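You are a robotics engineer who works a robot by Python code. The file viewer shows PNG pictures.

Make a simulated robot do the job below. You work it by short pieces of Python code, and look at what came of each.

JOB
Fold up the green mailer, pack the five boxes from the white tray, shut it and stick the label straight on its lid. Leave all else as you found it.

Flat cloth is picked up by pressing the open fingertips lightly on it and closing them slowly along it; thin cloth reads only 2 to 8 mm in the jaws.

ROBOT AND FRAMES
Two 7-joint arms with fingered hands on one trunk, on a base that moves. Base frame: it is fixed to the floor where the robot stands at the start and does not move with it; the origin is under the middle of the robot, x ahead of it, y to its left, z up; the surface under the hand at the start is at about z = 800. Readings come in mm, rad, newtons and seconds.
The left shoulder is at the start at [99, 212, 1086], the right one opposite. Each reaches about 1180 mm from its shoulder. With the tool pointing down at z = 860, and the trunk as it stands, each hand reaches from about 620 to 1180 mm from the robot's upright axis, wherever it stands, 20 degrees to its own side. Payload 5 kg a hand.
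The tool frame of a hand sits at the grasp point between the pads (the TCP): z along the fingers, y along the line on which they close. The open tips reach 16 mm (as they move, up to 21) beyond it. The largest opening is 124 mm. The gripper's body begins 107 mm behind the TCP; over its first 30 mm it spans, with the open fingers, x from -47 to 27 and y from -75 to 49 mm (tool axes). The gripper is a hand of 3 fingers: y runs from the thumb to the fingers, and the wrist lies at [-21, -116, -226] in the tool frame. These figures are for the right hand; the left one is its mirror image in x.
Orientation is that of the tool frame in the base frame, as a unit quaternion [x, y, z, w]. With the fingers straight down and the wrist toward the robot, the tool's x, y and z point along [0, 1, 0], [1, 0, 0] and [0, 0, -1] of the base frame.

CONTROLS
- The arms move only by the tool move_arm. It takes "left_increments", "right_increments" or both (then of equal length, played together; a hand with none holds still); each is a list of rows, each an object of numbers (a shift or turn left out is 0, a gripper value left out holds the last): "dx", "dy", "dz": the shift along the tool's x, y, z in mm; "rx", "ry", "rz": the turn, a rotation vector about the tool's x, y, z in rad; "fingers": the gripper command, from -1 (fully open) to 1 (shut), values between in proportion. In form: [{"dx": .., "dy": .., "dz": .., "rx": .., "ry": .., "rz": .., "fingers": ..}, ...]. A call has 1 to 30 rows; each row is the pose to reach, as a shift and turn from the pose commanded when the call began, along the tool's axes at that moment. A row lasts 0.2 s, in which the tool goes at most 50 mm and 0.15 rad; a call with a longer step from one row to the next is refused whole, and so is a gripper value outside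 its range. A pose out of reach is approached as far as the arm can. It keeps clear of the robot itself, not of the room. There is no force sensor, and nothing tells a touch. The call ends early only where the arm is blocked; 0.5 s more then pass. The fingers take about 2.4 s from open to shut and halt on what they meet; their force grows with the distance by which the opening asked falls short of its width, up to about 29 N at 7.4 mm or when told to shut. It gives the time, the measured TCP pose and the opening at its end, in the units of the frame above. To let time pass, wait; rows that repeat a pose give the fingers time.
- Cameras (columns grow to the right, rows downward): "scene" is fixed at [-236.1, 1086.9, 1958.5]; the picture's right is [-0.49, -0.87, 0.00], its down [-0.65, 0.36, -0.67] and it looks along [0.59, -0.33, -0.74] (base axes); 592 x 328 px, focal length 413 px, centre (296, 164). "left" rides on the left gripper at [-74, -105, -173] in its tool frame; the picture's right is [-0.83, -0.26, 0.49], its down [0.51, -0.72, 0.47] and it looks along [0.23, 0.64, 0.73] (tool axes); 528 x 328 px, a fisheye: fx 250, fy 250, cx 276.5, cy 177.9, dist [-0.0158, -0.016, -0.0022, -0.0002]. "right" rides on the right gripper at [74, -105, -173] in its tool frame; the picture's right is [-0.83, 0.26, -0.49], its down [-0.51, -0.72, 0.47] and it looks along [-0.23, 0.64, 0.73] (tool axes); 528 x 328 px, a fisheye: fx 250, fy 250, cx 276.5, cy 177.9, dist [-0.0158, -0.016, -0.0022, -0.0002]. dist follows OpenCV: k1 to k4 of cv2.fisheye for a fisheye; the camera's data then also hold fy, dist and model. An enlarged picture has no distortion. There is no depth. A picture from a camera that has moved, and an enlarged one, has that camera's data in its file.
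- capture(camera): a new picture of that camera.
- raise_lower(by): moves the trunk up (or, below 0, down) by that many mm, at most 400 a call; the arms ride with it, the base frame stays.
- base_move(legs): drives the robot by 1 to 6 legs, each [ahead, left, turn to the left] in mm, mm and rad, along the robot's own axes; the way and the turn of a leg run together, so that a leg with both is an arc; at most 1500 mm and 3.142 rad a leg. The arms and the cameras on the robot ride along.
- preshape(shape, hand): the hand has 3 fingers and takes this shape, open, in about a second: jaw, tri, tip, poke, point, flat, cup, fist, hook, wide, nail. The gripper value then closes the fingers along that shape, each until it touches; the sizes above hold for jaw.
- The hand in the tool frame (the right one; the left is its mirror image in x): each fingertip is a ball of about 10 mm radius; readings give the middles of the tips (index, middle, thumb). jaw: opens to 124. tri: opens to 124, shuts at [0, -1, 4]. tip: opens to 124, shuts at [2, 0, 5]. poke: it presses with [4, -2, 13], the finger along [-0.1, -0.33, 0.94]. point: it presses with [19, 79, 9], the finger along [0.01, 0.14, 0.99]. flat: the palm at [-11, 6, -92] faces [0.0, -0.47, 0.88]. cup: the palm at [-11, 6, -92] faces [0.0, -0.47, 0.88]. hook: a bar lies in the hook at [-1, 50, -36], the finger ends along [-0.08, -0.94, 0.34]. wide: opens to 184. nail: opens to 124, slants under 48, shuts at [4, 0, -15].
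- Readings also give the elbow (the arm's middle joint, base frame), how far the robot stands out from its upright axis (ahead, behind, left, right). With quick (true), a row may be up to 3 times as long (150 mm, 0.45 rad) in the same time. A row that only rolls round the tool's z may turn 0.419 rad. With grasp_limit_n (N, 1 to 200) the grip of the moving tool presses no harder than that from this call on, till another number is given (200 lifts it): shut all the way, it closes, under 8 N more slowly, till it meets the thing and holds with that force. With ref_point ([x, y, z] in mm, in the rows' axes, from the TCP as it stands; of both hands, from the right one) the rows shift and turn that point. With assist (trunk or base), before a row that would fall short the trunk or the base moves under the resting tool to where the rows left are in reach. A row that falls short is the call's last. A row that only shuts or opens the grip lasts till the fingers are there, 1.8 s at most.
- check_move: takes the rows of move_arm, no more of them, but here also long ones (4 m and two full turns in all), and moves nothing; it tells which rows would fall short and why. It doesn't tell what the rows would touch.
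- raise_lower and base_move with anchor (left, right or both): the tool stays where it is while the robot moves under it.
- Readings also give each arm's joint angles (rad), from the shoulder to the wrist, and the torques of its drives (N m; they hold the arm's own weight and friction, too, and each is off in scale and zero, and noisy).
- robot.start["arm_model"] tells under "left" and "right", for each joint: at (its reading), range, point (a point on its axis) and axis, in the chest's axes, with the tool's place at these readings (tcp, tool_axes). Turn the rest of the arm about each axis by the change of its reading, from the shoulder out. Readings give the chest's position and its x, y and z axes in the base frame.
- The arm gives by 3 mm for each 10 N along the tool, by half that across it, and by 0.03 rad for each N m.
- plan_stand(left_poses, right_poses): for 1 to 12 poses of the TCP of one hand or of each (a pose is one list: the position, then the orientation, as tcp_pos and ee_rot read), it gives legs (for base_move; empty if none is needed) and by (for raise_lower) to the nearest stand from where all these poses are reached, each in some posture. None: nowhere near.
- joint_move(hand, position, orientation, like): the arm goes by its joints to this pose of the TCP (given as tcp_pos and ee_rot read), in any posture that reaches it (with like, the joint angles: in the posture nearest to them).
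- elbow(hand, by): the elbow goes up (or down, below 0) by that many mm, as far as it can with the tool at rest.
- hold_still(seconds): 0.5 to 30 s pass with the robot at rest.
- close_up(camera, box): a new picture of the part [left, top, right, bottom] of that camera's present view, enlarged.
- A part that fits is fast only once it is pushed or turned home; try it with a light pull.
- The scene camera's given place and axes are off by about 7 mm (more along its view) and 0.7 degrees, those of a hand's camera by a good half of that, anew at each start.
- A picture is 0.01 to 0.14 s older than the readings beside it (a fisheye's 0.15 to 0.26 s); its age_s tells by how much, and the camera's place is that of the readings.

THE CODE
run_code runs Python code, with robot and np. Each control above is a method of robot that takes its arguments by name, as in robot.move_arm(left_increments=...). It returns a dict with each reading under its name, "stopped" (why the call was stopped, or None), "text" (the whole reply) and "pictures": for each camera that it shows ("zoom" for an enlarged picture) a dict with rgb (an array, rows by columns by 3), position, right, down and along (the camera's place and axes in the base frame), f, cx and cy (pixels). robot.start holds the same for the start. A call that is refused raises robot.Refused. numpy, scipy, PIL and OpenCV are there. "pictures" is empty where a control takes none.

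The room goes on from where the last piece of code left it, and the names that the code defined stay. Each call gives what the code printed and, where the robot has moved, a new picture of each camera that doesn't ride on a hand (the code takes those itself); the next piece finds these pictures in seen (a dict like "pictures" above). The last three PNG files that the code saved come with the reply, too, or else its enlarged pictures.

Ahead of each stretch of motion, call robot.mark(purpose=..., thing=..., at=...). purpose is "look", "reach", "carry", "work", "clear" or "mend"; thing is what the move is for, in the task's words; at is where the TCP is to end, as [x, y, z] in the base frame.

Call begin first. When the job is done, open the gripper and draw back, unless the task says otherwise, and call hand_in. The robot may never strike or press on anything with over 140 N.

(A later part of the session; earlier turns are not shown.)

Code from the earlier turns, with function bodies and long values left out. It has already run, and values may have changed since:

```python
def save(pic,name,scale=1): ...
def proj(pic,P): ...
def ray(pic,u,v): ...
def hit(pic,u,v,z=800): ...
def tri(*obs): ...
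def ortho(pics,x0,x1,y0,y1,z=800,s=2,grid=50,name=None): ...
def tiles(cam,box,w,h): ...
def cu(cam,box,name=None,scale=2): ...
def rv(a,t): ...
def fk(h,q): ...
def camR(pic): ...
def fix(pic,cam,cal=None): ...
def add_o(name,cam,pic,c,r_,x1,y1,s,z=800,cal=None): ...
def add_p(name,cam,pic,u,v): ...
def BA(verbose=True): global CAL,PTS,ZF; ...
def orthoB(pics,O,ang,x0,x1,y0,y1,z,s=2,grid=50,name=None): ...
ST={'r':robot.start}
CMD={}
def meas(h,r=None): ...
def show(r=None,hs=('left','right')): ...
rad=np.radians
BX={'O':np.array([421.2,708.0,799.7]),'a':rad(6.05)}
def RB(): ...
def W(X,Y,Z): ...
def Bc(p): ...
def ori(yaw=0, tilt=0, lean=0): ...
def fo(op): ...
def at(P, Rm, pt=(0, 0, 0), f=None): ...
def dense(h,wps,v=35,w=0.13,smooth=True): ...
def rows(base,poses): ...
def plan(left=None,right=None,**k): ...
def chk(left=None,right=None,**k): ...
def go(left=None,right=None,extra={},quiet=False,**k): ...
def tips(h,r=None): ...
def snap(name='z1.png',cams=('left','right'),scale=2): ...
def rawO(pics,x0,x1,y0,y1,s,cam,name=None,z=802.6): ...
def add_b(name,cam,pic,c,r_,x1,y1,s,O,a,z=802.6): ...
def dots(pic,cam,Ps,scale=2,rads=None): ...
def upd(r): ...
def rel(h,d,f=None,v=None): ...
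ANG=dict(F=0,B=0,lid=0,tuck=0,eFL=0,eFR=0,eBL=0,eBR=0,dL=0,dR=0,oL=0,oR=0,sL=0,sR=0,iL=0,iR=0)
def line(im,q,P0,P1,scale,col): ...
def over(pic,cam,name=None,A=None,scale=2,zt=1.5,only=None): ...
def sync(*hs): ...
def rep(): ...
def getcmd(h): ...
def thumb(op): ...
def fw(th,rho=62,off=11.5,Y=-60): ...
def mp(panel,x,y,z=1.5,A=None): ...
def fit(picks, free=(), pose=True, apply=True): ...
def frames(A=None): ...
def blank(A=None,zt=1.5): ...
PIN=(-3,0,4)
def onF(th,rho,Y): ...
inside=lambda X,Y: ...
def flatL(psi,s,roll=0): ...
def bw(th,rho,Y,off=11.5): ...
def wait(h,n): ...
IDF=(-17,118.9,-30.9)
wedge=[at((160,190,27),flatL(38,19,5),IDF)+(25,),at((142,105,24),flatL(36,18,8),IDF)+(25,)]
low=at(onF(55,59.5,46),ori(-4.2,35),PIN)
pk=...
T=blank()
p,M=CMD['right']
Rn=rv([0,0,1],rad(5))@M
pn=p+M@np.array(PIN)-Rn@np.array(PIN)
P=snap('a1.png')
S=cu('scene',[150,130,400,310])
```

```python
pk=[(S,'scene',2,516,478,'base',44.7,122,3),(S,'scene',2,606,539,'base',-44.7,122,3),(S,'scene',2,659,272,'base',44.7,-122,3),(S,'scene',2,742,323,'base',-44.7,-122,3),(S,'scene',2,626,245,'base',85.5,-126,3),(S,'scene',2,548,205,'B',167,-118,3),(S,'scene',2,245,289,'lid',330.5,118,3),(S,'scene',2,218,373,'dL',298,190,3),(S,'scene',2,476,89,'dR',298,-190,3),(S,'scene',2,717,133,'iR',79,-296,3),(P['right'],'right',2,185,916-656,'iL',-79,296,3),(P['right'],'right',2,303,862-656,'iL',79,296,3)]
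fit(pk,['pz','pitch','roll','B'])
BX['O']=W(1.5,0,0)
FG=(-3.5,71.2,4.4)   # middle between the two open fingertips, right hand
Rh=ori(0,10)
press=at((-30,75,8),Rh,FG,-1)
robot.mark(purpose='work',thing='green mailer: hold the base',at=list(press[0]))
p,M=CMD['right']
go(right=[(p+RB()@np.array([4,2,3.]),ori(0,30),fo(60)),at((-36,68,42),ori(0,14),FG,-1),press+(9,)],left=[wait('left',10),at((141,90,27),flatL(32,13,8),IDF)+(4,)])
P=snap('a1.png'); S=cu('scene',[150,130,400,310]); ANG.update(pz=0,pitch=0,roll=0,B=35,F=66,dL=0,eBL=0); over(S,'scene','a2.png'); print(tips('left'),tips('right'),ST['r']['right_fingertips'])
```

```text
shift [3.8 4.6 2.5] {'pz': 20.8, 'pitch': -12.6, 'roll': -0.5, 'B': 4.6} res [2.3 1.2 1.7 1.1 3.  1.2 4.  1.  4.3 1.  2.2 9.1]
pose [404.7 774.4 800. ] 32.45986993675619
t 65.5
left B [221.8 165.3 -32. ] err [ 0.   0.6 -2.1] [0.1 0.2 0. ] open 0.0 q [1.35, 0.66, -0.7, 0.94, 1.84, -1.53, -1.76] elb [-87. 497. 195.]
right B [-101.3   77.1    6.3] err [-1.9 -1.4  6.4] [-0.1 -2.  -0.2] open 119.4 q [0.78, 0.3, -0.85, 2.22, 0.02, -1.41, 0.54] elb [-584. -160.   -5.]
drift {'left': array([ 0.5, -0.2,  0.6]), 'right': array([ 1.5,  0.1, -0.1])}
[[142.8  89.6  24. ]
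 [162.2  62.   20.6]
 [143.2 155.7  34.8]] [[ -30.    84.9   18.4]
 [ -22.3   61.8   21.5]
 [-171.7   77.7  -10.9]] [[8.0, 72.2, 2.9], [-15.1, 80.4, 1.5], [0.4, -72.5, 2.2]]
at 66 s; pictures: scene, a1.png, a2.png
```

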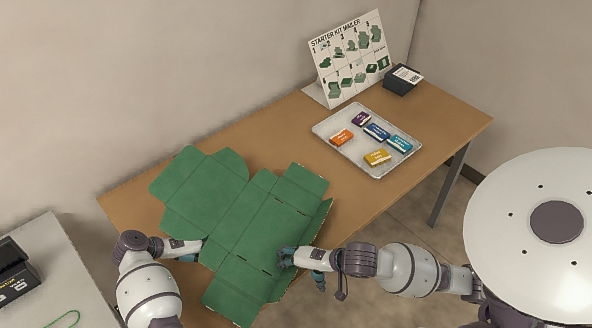

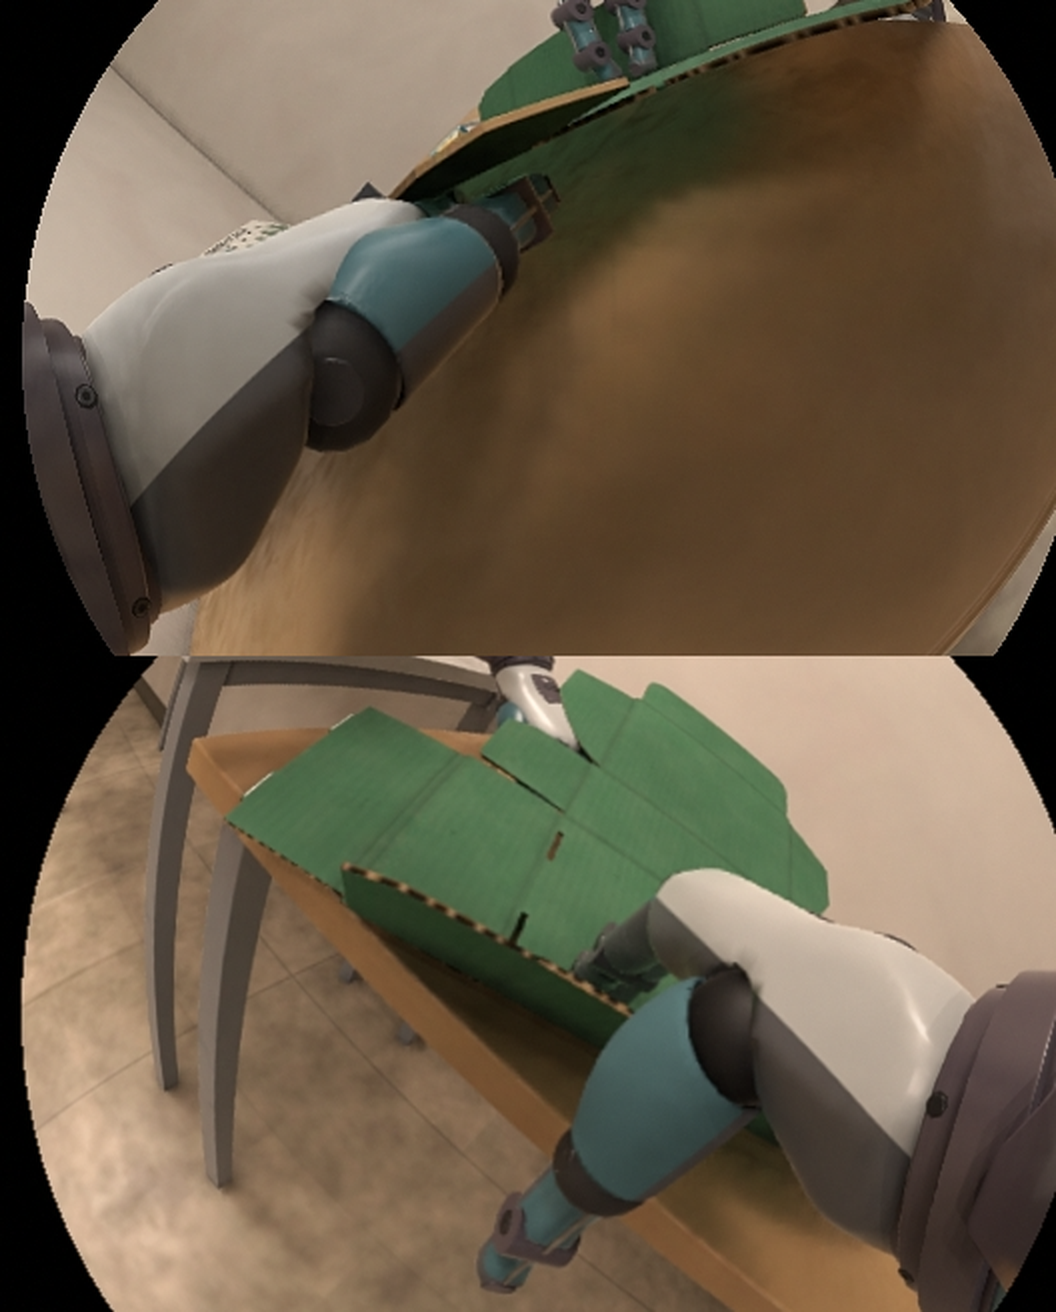

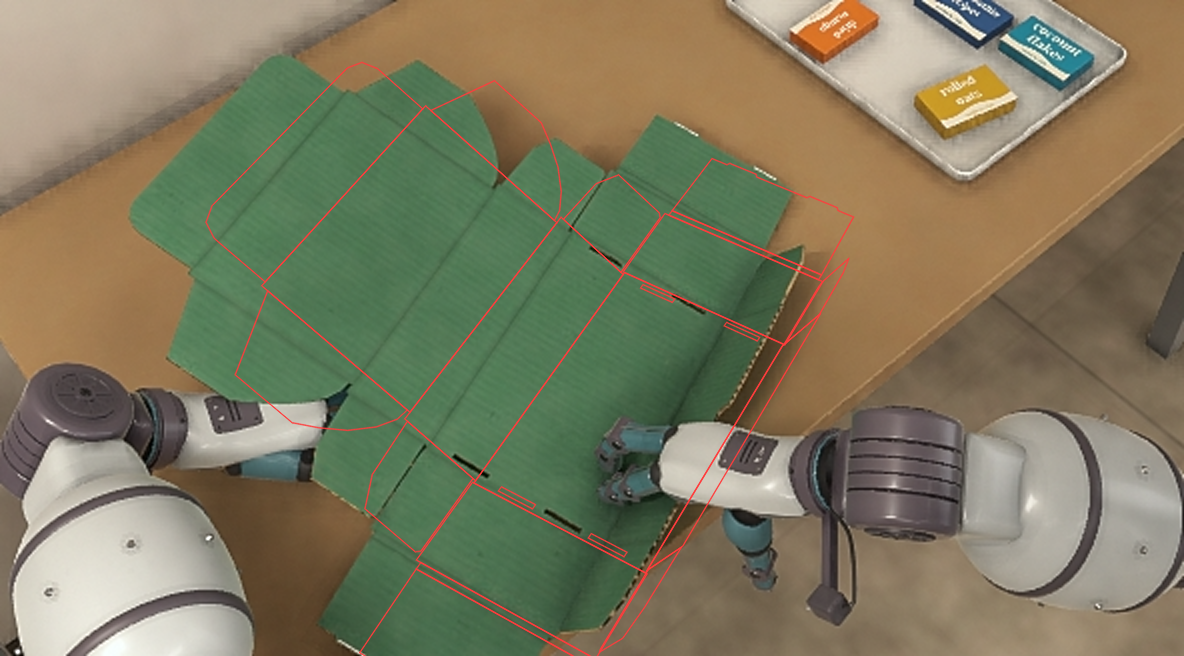

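```python
ANG.update(pz=20,pitch=-12,roll=0,B=5,F=66,dL=0,eBL=10)
pk=[(S,'scene',2,471,466,'base',44.7,122,3),(S,'scene',2,563,521,'base',-44.7,122,3),(S,'scene',2,606,256,'base',44.7,-122,3),(S,'scene',2,689,304,'base',-44.7,-122,3),(S,'scene',2,571,229,'base',85.5,-126,3),(S,'scene',2,426,447,'base',85.5,126,3),(S,'scene',2,494,187,'B',167,-118,3),(S,'scene',2,350,385,'B',167,118,3),(S,'scene',2,190,272,'lid',330.5,118,3),(S,'scene',2,167,358,'dL',298,190,3),(S,'scene',2,419,61,'dR',298,-190,3),(S,'scene',2,657,115,'iR',79,-296,3),(S,'scene',2,792,190,'iR',-79,-296,3),(S,'scene',2,319,622,'iL',79,296,3),(S,'scene',2,313,481,'eBL',146.5,205.5,3),(S,'scene',2,803,245,'eFR',-146.5,-205.5,1.5),
(P['right'],'right',2,228,820-656,'iL',-79,296,3),(P['right'],'right',2,370,708-656,'iL',79,296,3),(P['right'],'right',2,556,845-656,'base',44.7,122,3),(P['right'],'right',2,596,765-656,'B',167,118,3),(P['right'],'right',2,641,700-656,'lid',330.5,118,3),(P['right'],'right',2,344,866-656,'eFL',-146.5,205.5,1.5)]
fit(pk,['pz','pitch','roll','B','F','lid','dL','eBL'])
over(S,'scene','a2.png'); print(tips('left'),tips('right'),[inside(*p) for p in ((0,0),(-84.5,128),(-86,195))],ST['r']['right_joint torques'],ST['r']['left_joint torques'])
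T=blank()
for k in ('base','B','eBL','dL','F'): print(k,T[k].round().tolist())
```

```text
shift [44.7  7.2  3.3] {'pz': 24.4, 'pitch': -15.5, 'roll': 0.0, 'B': 6.7, 'F': 65.2, 'lid': 2.6, 'dL': 3.6, 'eBL': 1.8} res [0.5 0.8 0.3 0.4 2.1 2.2 2.  1.5 0.9 0.2 1.6 1.1 2.4 2.6 1.2 0.7 1.7 0.6 0.7 4.5 4.1 0.5]
pose [439.8 805.3 800. ] 35.73131064382816
[[102.7  76.7  24. ]
 [120.4  48.   20.6]
 [106.8 142.6  34.8]] [[ -70.1   81.9   18.4]
 [ -63.8   58.4   21.5]
 [-212.    82.8  -10.9]] [154.4370512631131, 27.338817458136006, 0.2796992268363868] [18.22, -4.65, 6.37, 3.93, -0.04, 0.11, 0.77] [44.09, 10.97, 12.54, 10.79, 2.04, -0.66, -0.06]
base [[81.0, 128.0, 49.0], [81.0, -128.0, 48.0], [-82.0, -128.0, 3.0], [-82.0, 128.0, 3.0]]
B [[81.0, 125.0, 49.0], [156.0, 125.0, 79.0], [157.0, -126.0, 79.0], [81.0, -126.0, 48.0]]
eBL [[84.0, 125.0, 50.0], [83.0, 202.0, 52.0], [86.0, 205.0, 53.0], [137.0, 205.0, 74.0], [149.0, 180.0, 78.0], [154.0, 125.0, 78.0]]
dL [[159.0, 118.0, 81.0], [161.0, 130.0, 82.0], [169.0, 147.0, 87.0], [184.0, 165.0, 96.0], [202.0, 179.0, 105.0], [219.0, 190.0, 114.0], [274.0, 190.0, 139.0], [300.0, 118.0, 146.0]]
F [[-82.0, 125.0, 3.0], [-134.0, 125.0, 65.0], [-134.0, -126.0, 65.0], [-82.0, -126.0, 3.0]]
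at 66 s; pictures: a2.png
```

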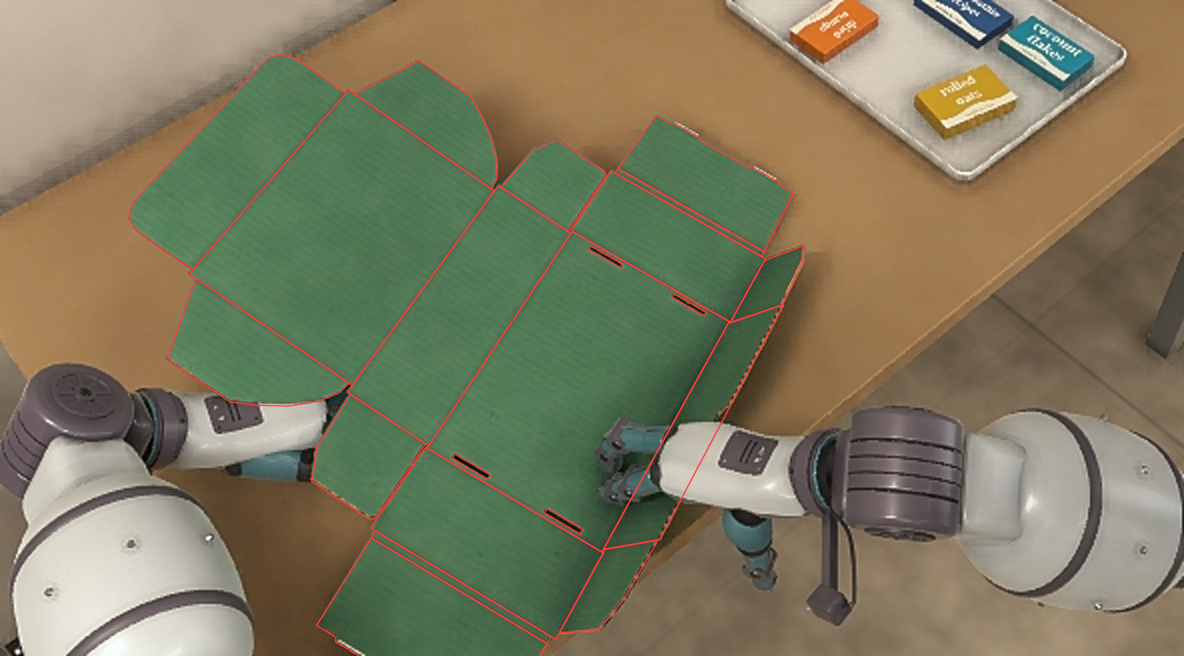

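```python
a=cu('left',[265,0,345,60],'a1.png',1.5); b=cu('scene',[262,238,332,278],'a2.png')
print(Bc(fix(a,'left')['position']))
```

```text
[200.1 316.1  92.1]
at 66 s; pictures: a1.png, a2.png
```

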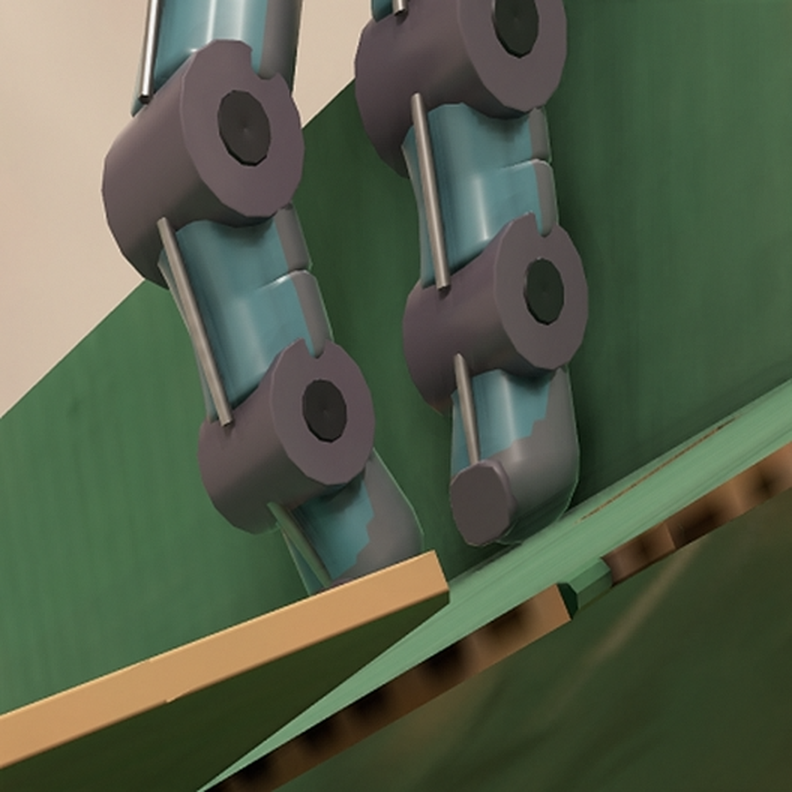

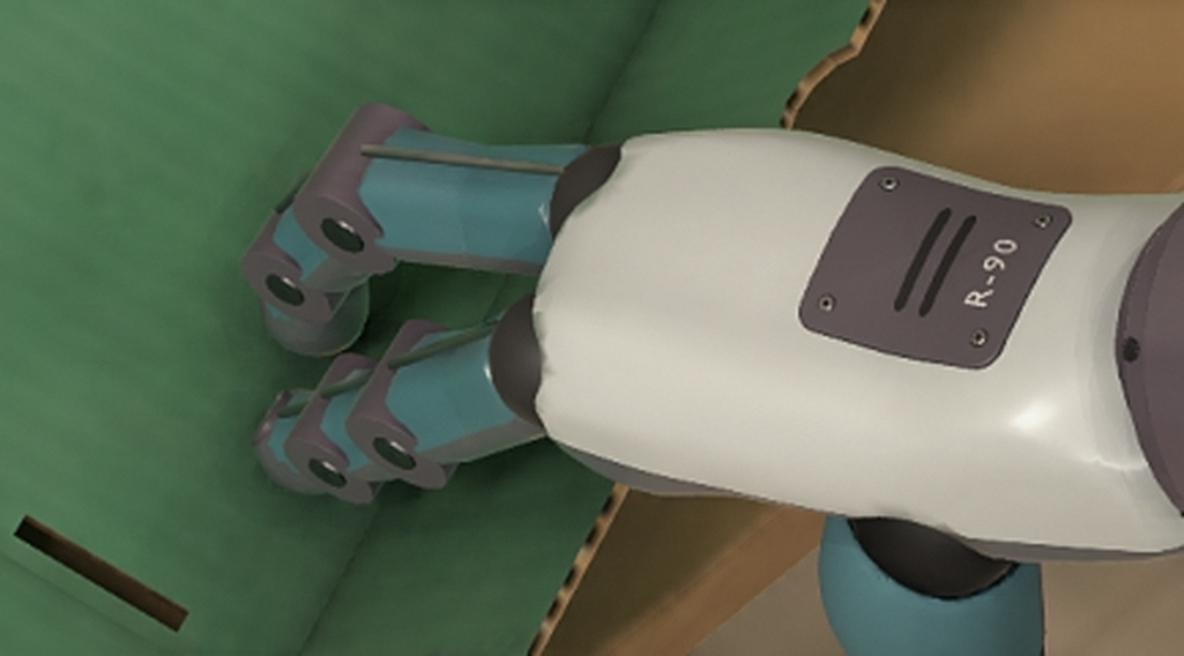

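```python
robot.mark(purpose='mend',thing='green mailer: hold the base',at=list(at((-14,70,7),ori(0,20),FG)[0]))
go(left=[at((140,98,20),flatL(30,7,12),IDF)+(14,)],quiet=True)
go(right=[at((-62,70,30),ori(0,14),FG)+(12,),at((-25,70,40),ori(0,20),FG)+(20,),at((-10,70,31),ori(0,20),FG)+(12,),at((-14,70,7),ori(0,20),FG)+(8,)])
P=snap('a1.png'); S=cu('scene',[150,130,400,310]); ANG.update(pz=0,pitch=0,roll=0,B=28,F=66,dL=0,eBL=0,lid=0); over(S,'scene','a2.png'); print(tips('left'),tips('right'),ST['r']['right_fingertips'])
```

```text
t 69.5
left B [219.2 167.4 -47.9] err [ 0.3  0.8 -1.8] [ 0.5 -0.2 -0.1] open 119.1 q [1.34, 0.64, -0.63, 0.79, 1.89, -1.51, -1.9] elb [-103.  490.  190.]
right B [-84.9  73.2  -5. ] err [ 0.5 -0.2  9.3] [-0.1 -1.9 -0. ] open 116.6 q [0.78, 0.31, -0.84, 2.1, -0.02, -1.12, 0.52] elb [-639. -135.   -9.]
drift {'left': array([-0.2, -0.4,  0.1]), 'right': array([-3. , -0.1, -1. ])}
[[141.9  98.3  12.9]
 [160.7  69.8  15.8]
 [139.7 164.1  18.6]] [[ -15.7   80.5   19.5]
 [ -13.    57.4   20.9]
 [-150.9   73.7  -33.1]] [[7.3, 73.4, 3.0], [-15.8, 76.4, 2.8], [0.6, -71.7, 1.5]]
at 74 s; pictures: scene, a1.png, a2.png
```

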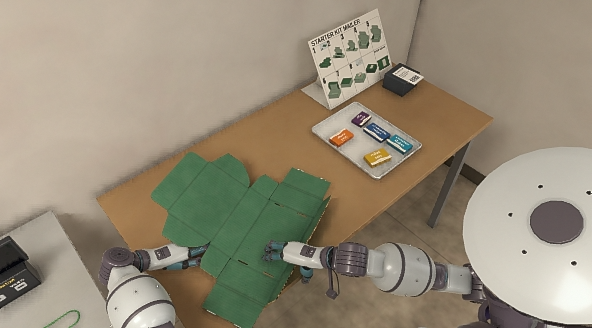

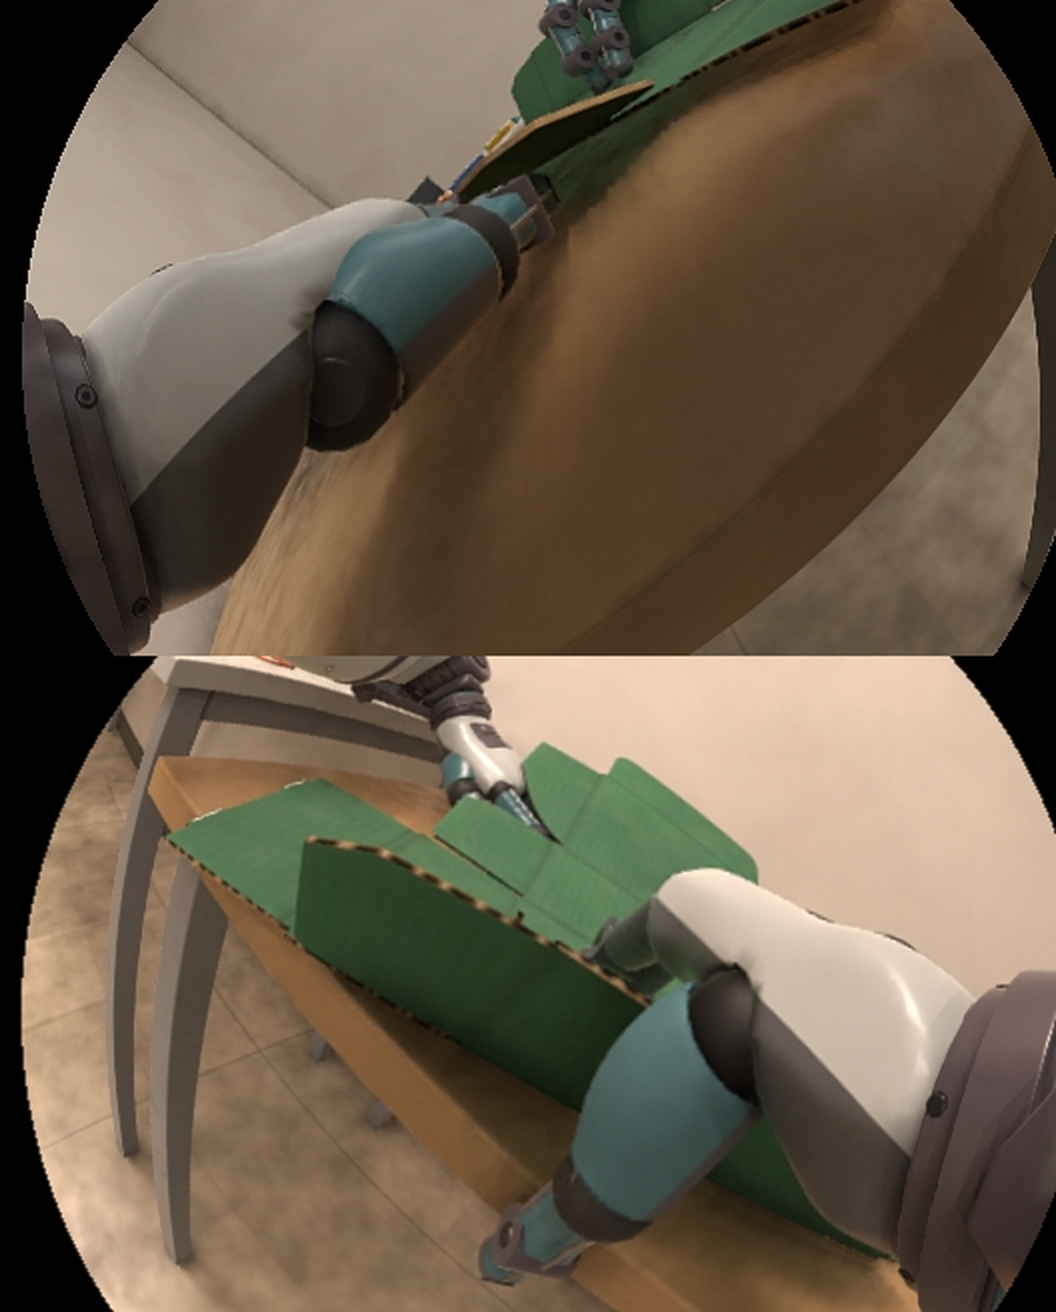

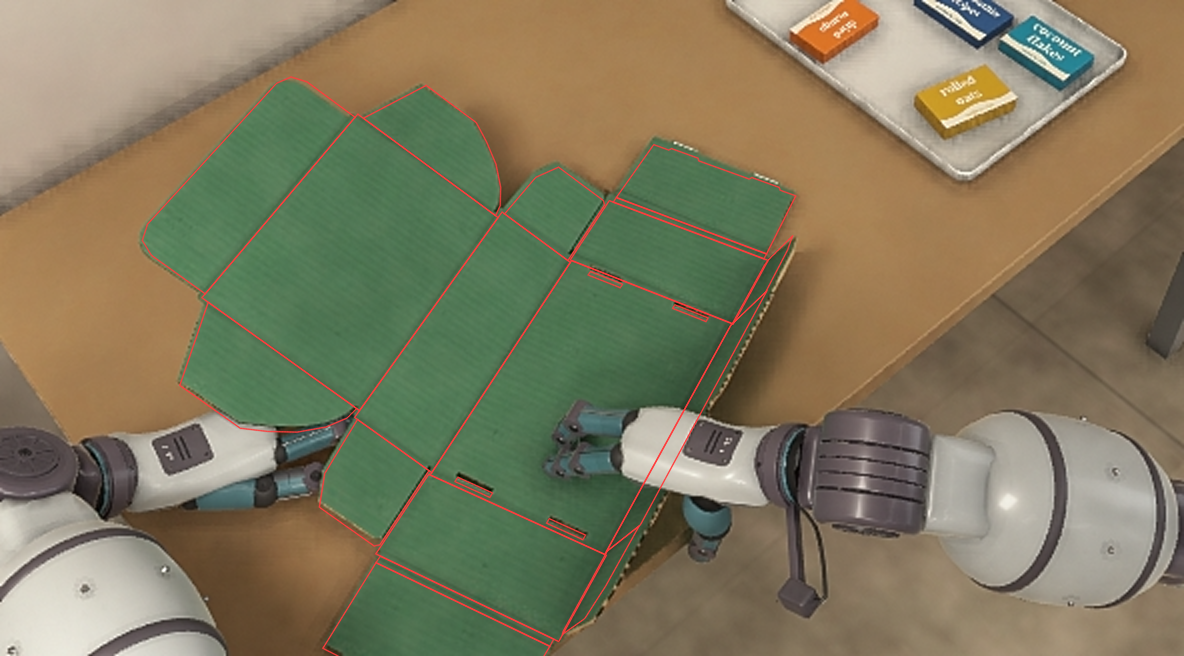

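```python
print(ST['r']['right_joint torques'],ST['r']['left_joint torques'])
TAB=[(40,66,32,12,14),(55,66,33,16,14),(72,65,33,20,12),(88,63,32,24,10),(100,61,30,27,10)]
barc=[at(bw(th,rho,92),flatL(psi,s,ro),IDF)+(11,) for th,rho,psi,s,ro in TAB]
robot.mark(purpose='work',thing='green mailer: back wall',at=list(barc[-1][0]))
go(left=barc,right=[rel('right',(0,0,-1.5))])
P=snap('a1.png'); S=cu('scene',[150,100,400,310]); ANG.update(B=95); over(S,'scene','a2.png'); print(tips('left'),tips('right'),ST['r']['left_fingertips'],ST['r']['right_joint torques'])
```

```text
[16.56, -2.38, 5.07, 4.53, 0.7, -0.84, 0.76] [46.17, 13.38, 11.74, 11.95, 2.58, -0.62, 0.12]
t 77.5
left B [171.6 179.   34.6] err [0.3 2.1 1.1] [-0.1 -0.   0.6] open 119.1 q [1.34, 0.82, -0.74, 1.32, 1.68, -1.43, -1.45] elb [-104.  571.  229.]
right B [-83.9  73.4  -8.6] err [-1.1  0.7  4.9] [-0.3 -1.9 -0.1] open 111.2 q [0.77, 0.31, -0.85, 2.09, -0.02, -1.11, 0.52] elb [-641. -137.   -7.]
drift {'left': array([ 0.8, -0.3, -0.9]), 'right': array([ 2.6, -0.7,  2.2])}
[[ 88.6  92.8  63.6]
 [109.3  66.6  56.8]
 [ 83.2 154.9  85.3]] [[ -16.    82.9   13.9]
 [ -17.8   58.7   12.3]
 [-147.7   74.7  -36.1]] [[-15.7, 118.3, -30.4], [14.7, 128.2, -18.6], [-51.1, 70.2, -58.5]] [19.78, -3.61, 6.84, 4.82, -0.12, 0.25, 0.61]
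at 82 s; pictures: scene, a1.png, a2.png
```

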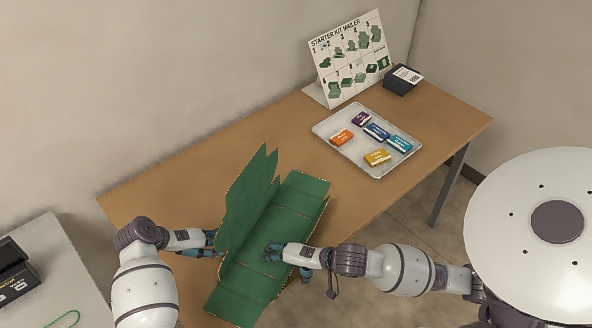

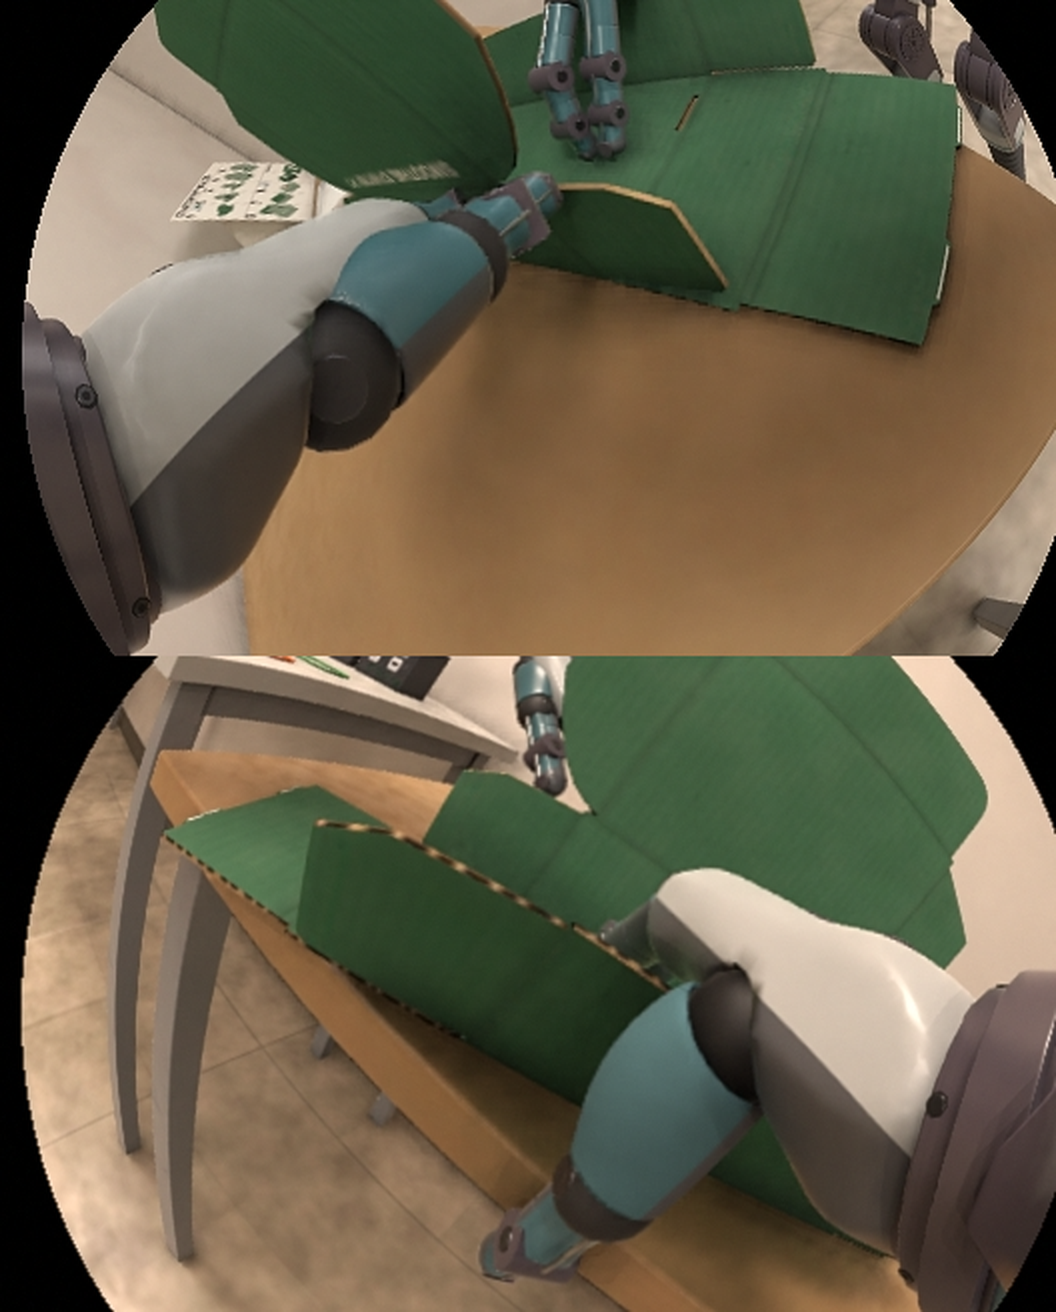

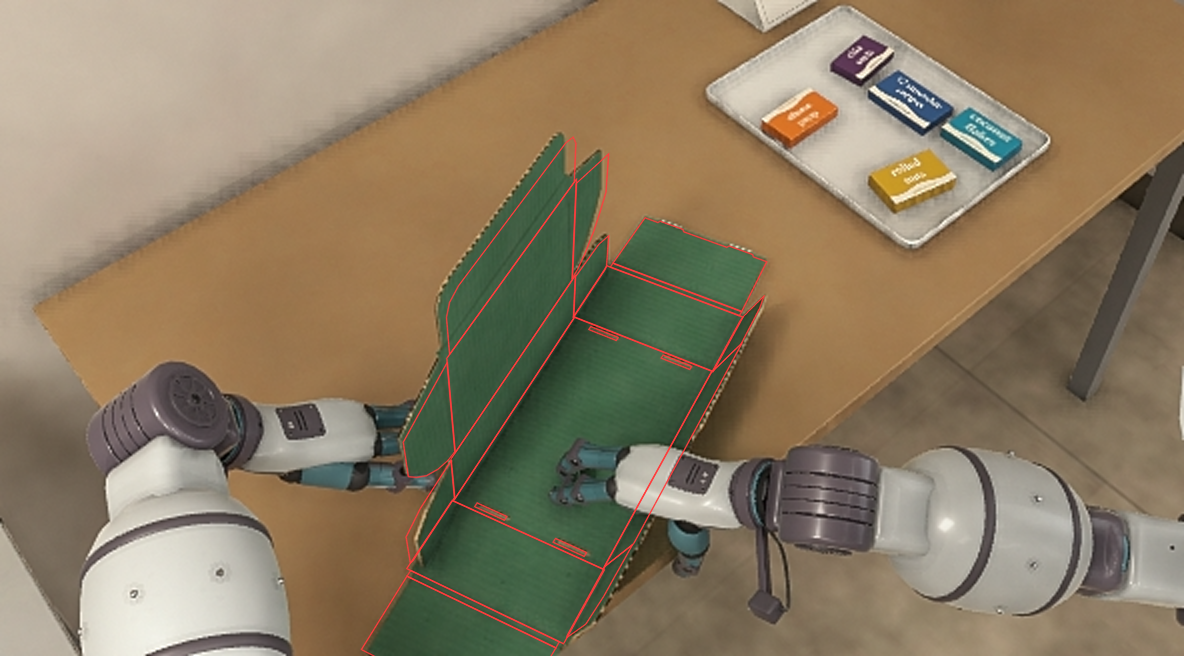

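```python
TAB=[(112,60,28,30,12),(126,58,24,35,16),(140,57,20,40,22)]
barc=[at(bw(th,rho,90),flatL(psi,s,ro),IDF)+(11,) for th,rho,psi,s,ro in TAB]
go(left=barc,quiet=True)
robot.mark(purpose='clear',thing='green mailer',at=list(W(-270,-130,80)))
out=[at((-30,70,25),ori(0,20),FG)+(15,),at((-80,62,62),ori(0,20),FG),at((-135,40,102),ori(4,20),FG),at((-225,-110,105),ori(15,20),FG)]
chk(right=out); go(right=out)
P=snap('a1.png'); S=cu('scene',[150,100,400,310]); ANG.update(B=135); over(S,'scene','a2.png'); print(tips('left'),ST['r']['left_fingertips'])
```

```text
11 rows: every row is in reach
right fingertips at the last pose, as now bent (base frame): [[310.0, 592.0, 904.0], [331.0, 577.0, 904.0], [232.0, 484.0, 858.0]]
t 89.2
left B [132.  179.7  52.2] err [ 1.3 -1.8  0.7] [-0.3 -0.1 -0.2] open 119.0 q [1.3, 0.94, -0.81, 1.68, 1.42, -1.29, -1.2] elb [-120.  622.  242.]
right B [-292.3 -123.    81.6] err [ 1.1  0.7 -2.2] [-0.1 -0.2  0.3] open 116.0 q [0.59, 1.13, -0.47, 2.43, 0.79, -0.71, 0.28] elb [-879. -357.  219.]
drift {'left': array([-0.9, -0.2,  0.5]), 'right': array([-1.4,  0.6, -1. ])}
[[ 50.6  88.5  47.7]
 [ 74.6  64.7  44.2]
 [ 35.4 149.2  74.9]] [[-15.7, 117.7, -29.5], [15.1, 126.6, -18.3], [-52.8, 68.1, -58.0]]
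at 94 s; pictures: scene, a1.png, a2.png
```

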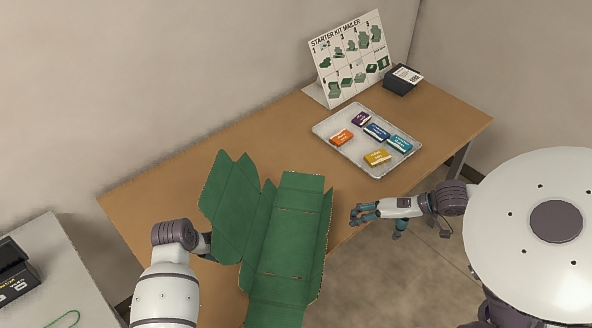

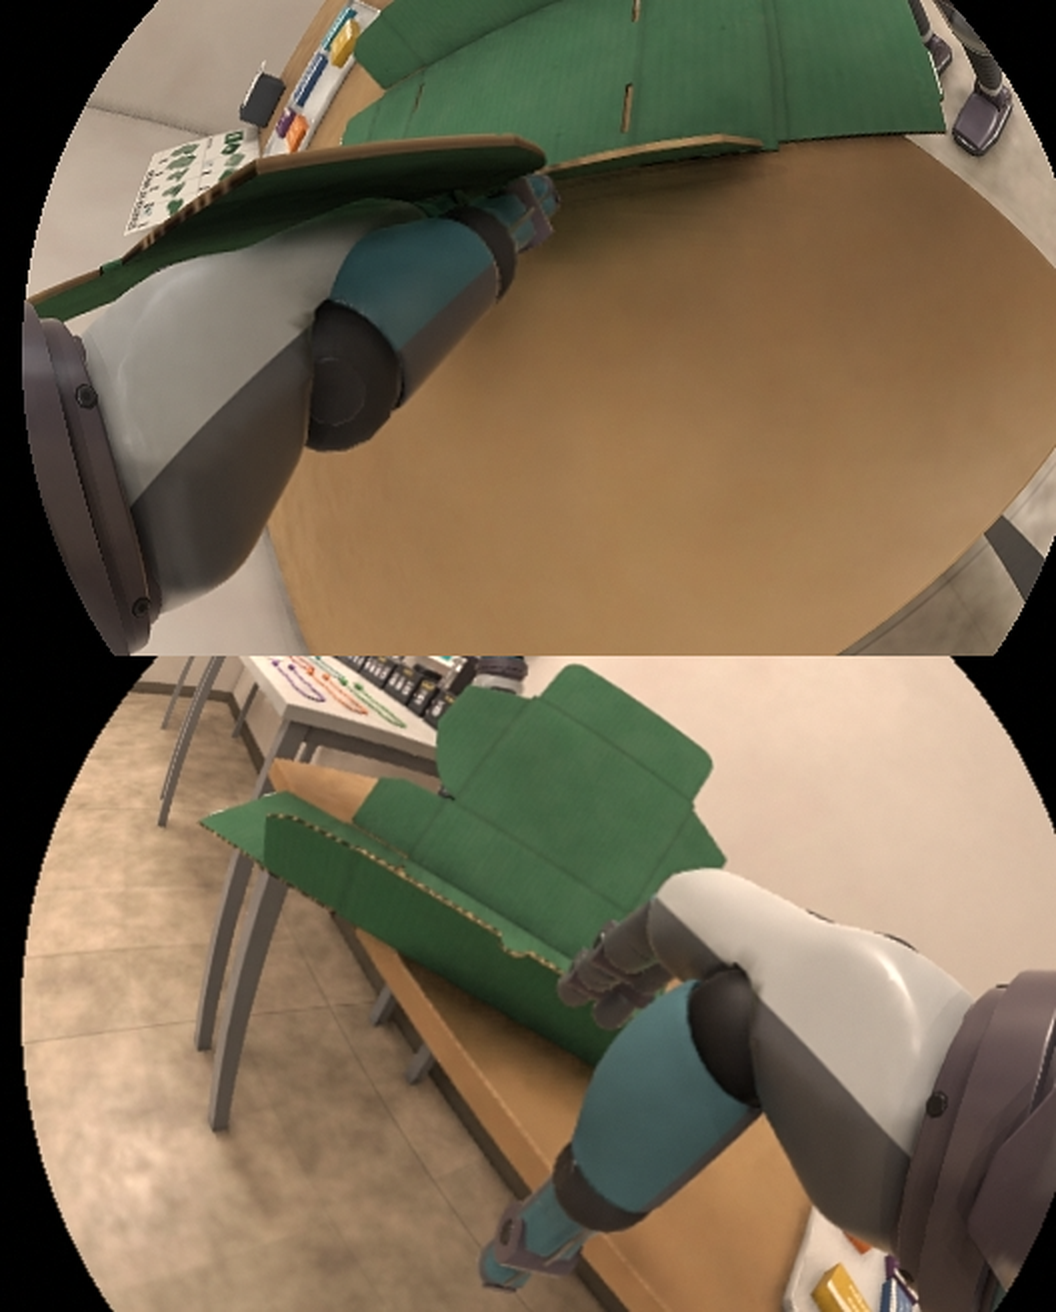

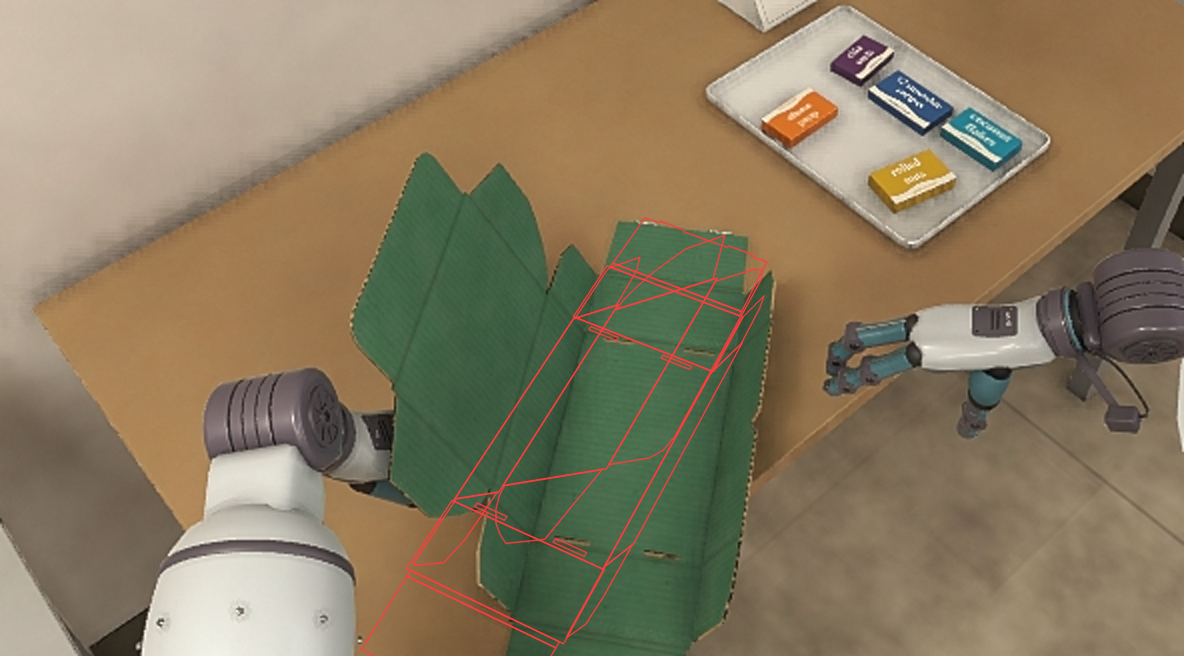

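```python
ANG.update(pz=0,pitch=0,roll=0,B=70,F=66,lid=0,eBL=5,dL=0)
pk=[(S,'scene',2,571,541,'base',44.7,122,3),(S,'scene',2,661,554,'base',-44.7,122,3),(S,'scene',2,699,351,'base',-44.7,-122,3),(S,'scene',2,618,221,'iR',79,-296,3),(S,'scene',2,747,237,'iR',-79,-296,3),(S,'scene',2,548,290,'B',167,-118,3),(S,'scene',2,466,195,'lid',330.5,-118,3),(S,'scene',2,391,380,'lid',330.5,118,3),(S,'scene',2,499,163,'dR',298,-190,3),(S,'scene',2,724,620,'eFL',-146.5,205.5,1.5),
(P['left'],'left',2,627,108,'base',44.7,122,3),(P['left'],'left',2,944,132,'iL',79,296,3),(P['left'],'left',2,778,150,'oL',86,210,3),(P['left'],'left',2,720,137,'eBL',146.5,205.5,1.5),(P['right'],'right',2,200,823-656,'iL',-79,296,3),(P['right'],'right',2,537,698-656,'lid',330.5,118,3),(P['right'],'right',2,694,806-656,'lid',330.5,-118,3),(P['right'],'right',2,466,686-656,'dL',298,190,3)]
fit(pk,['B','F','lid','eBL','dL','dR'])
over(S,'scene','a2.png'); over(P['right'],'right','a1.png'); print(tips('left'),tips('right'),[round(inside(*p)) for p in ((0,0),(-84.5,128),(84.5,128),(-84.5,-128),(-86,195),(86,210))])
```

```text
shift [-53.  -14.8  16.5] {'B': 65.3, 'F': 63.0, 'lid': -2.6, 'eBL': 1.9, 'dL': 2.7, 'dR': -0.5} res [1.7 1.8 0.8 2.3 1.3 3.5 2.9 8.5 0.  1.8 1.7 2.4 1.3 2.  0.5 0.6 5.5 5.3]
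pose [405.4 762.3 800. ] 52.22664110358639
[[128.7  69.6  47.7]
 [144.9  40.   44.2]
 [131.3 132.1  74.9]] [[-191.6  -27.8  102.2]
 [-190.6  -52.2  101.8]
 [-326.9  -35.3   54.7]] [111, -35, 96, 126, -78, 46]
at 94 s; pictures: a2.png, a1.png
```

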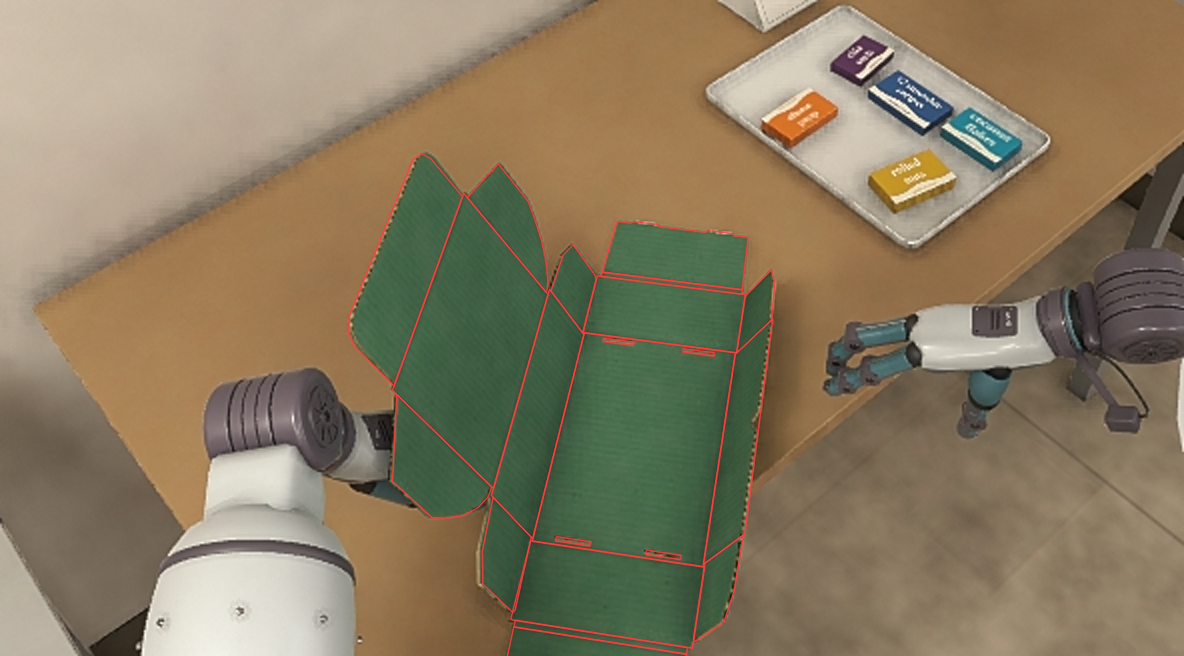

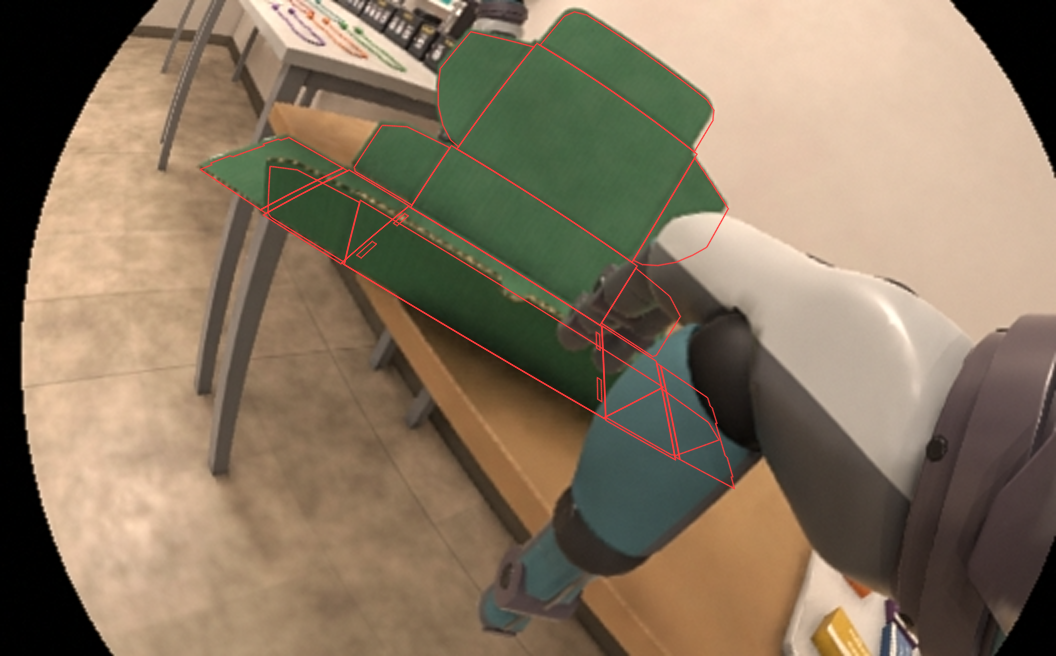

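```python
hold=[at((-120,25,108),ori(0,22),FG),at((-70,50,66),ori(0,24),FG)+(25,),at((-56,52,25),ori(0,25),FG)+(18,),at((-56,52,5),ori(0,25),FG)+(9,)]
robot.mark(purpose='mend',thing='green mailer: hold the base',at=list(hold[-1][0]))
chk(right=hold); go(right=hold)
TAB=[(70,64,16,32,16),(90,63,26,28,12),(112,60,26,31,12),(128,58,24,36,16)]
barc=[at(bw(th,rho,72),flatL(psi,s,ro),IDF)+(13,) for th,rho,psi,s,ro in TAB]
robot.mark(purpose='work',thing='green mailer: back wall',at=list(barc[-1][0]))
go(left=barc)
P=snap('a1.png'); S=cu('scene',[150,100,400,310]); ANG.update(B=123,lid=0); over(S,'scene','a2.png'); print(tips('left'),tips('right'),ST['r']['left_fingertips'])
```

```text
11 rows: every row is in reach
right fingertips at the last pose, as now bent (base frame): [[320.0, 757.0, 805.0], [340.0, 744.0, 805.0], [247.0, 649.0, 746.0]]
t 97.2
left B [232.  134.1  52.6] err [ 0.2 -2.6  1.2] [-0.1  0.  -0.2] open 119.0 q [1.3, 0.94, -0.81, 1.68, 1.42, -1.29, -1.2] elb [116. 631. 244.]
right B [-122.3   54.2  -18.3] err [ 1.9 -0.7  5.2] [-0.2 -0.8 -0.1] open 116.3 q [0.65, 0.67, -0.72, 2.23, 0.42, -0.75, 0.22] elb [-757.  -12.   48.]
drift {'left': array([-0. ,  0.7, -0. ]), 'right': array([-1.8, -0.6, -2.4])}
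t 101.7
left B [141.  164.6  48.3] err [-0.3  1.4  2.1] [-0.3 -0.   0.6] open 119.0 q [1.18, 1.04, -0.79, 1.95, 1.32, -1.17, -0.71] elb [ 98. 684. 246.]
right B [-120.9   55.4  -13.8] err [1.1 0.1 7.6] [ 0.1 -1.5  0. ] open 116.2 q [0.64, 0.67, -0.72, 2.23, 0.42, -0.74, 0.22] elb [-756.  -12.   50.]
drift {'left': array([-0.2, -0. , -0.5]), 'right': array([2.1, 0.4, 2. ])}
[[ 60.4  70.7  56.5]
 [ 83.9  49.2  50.5]
 [ 47.9 135.4  81.7]] [[ -59.8   64.3   12. ]
 [ -53.9   39.4   13.4]
 [-184.3   54.6  -47.8]] [[-14.1, 119.4, -30.3], [15.1, 126.6, -18.3], [-53.0, 67.2, -57.5]]
at 106 s; pictures: scene, a1.png, a2.png
```

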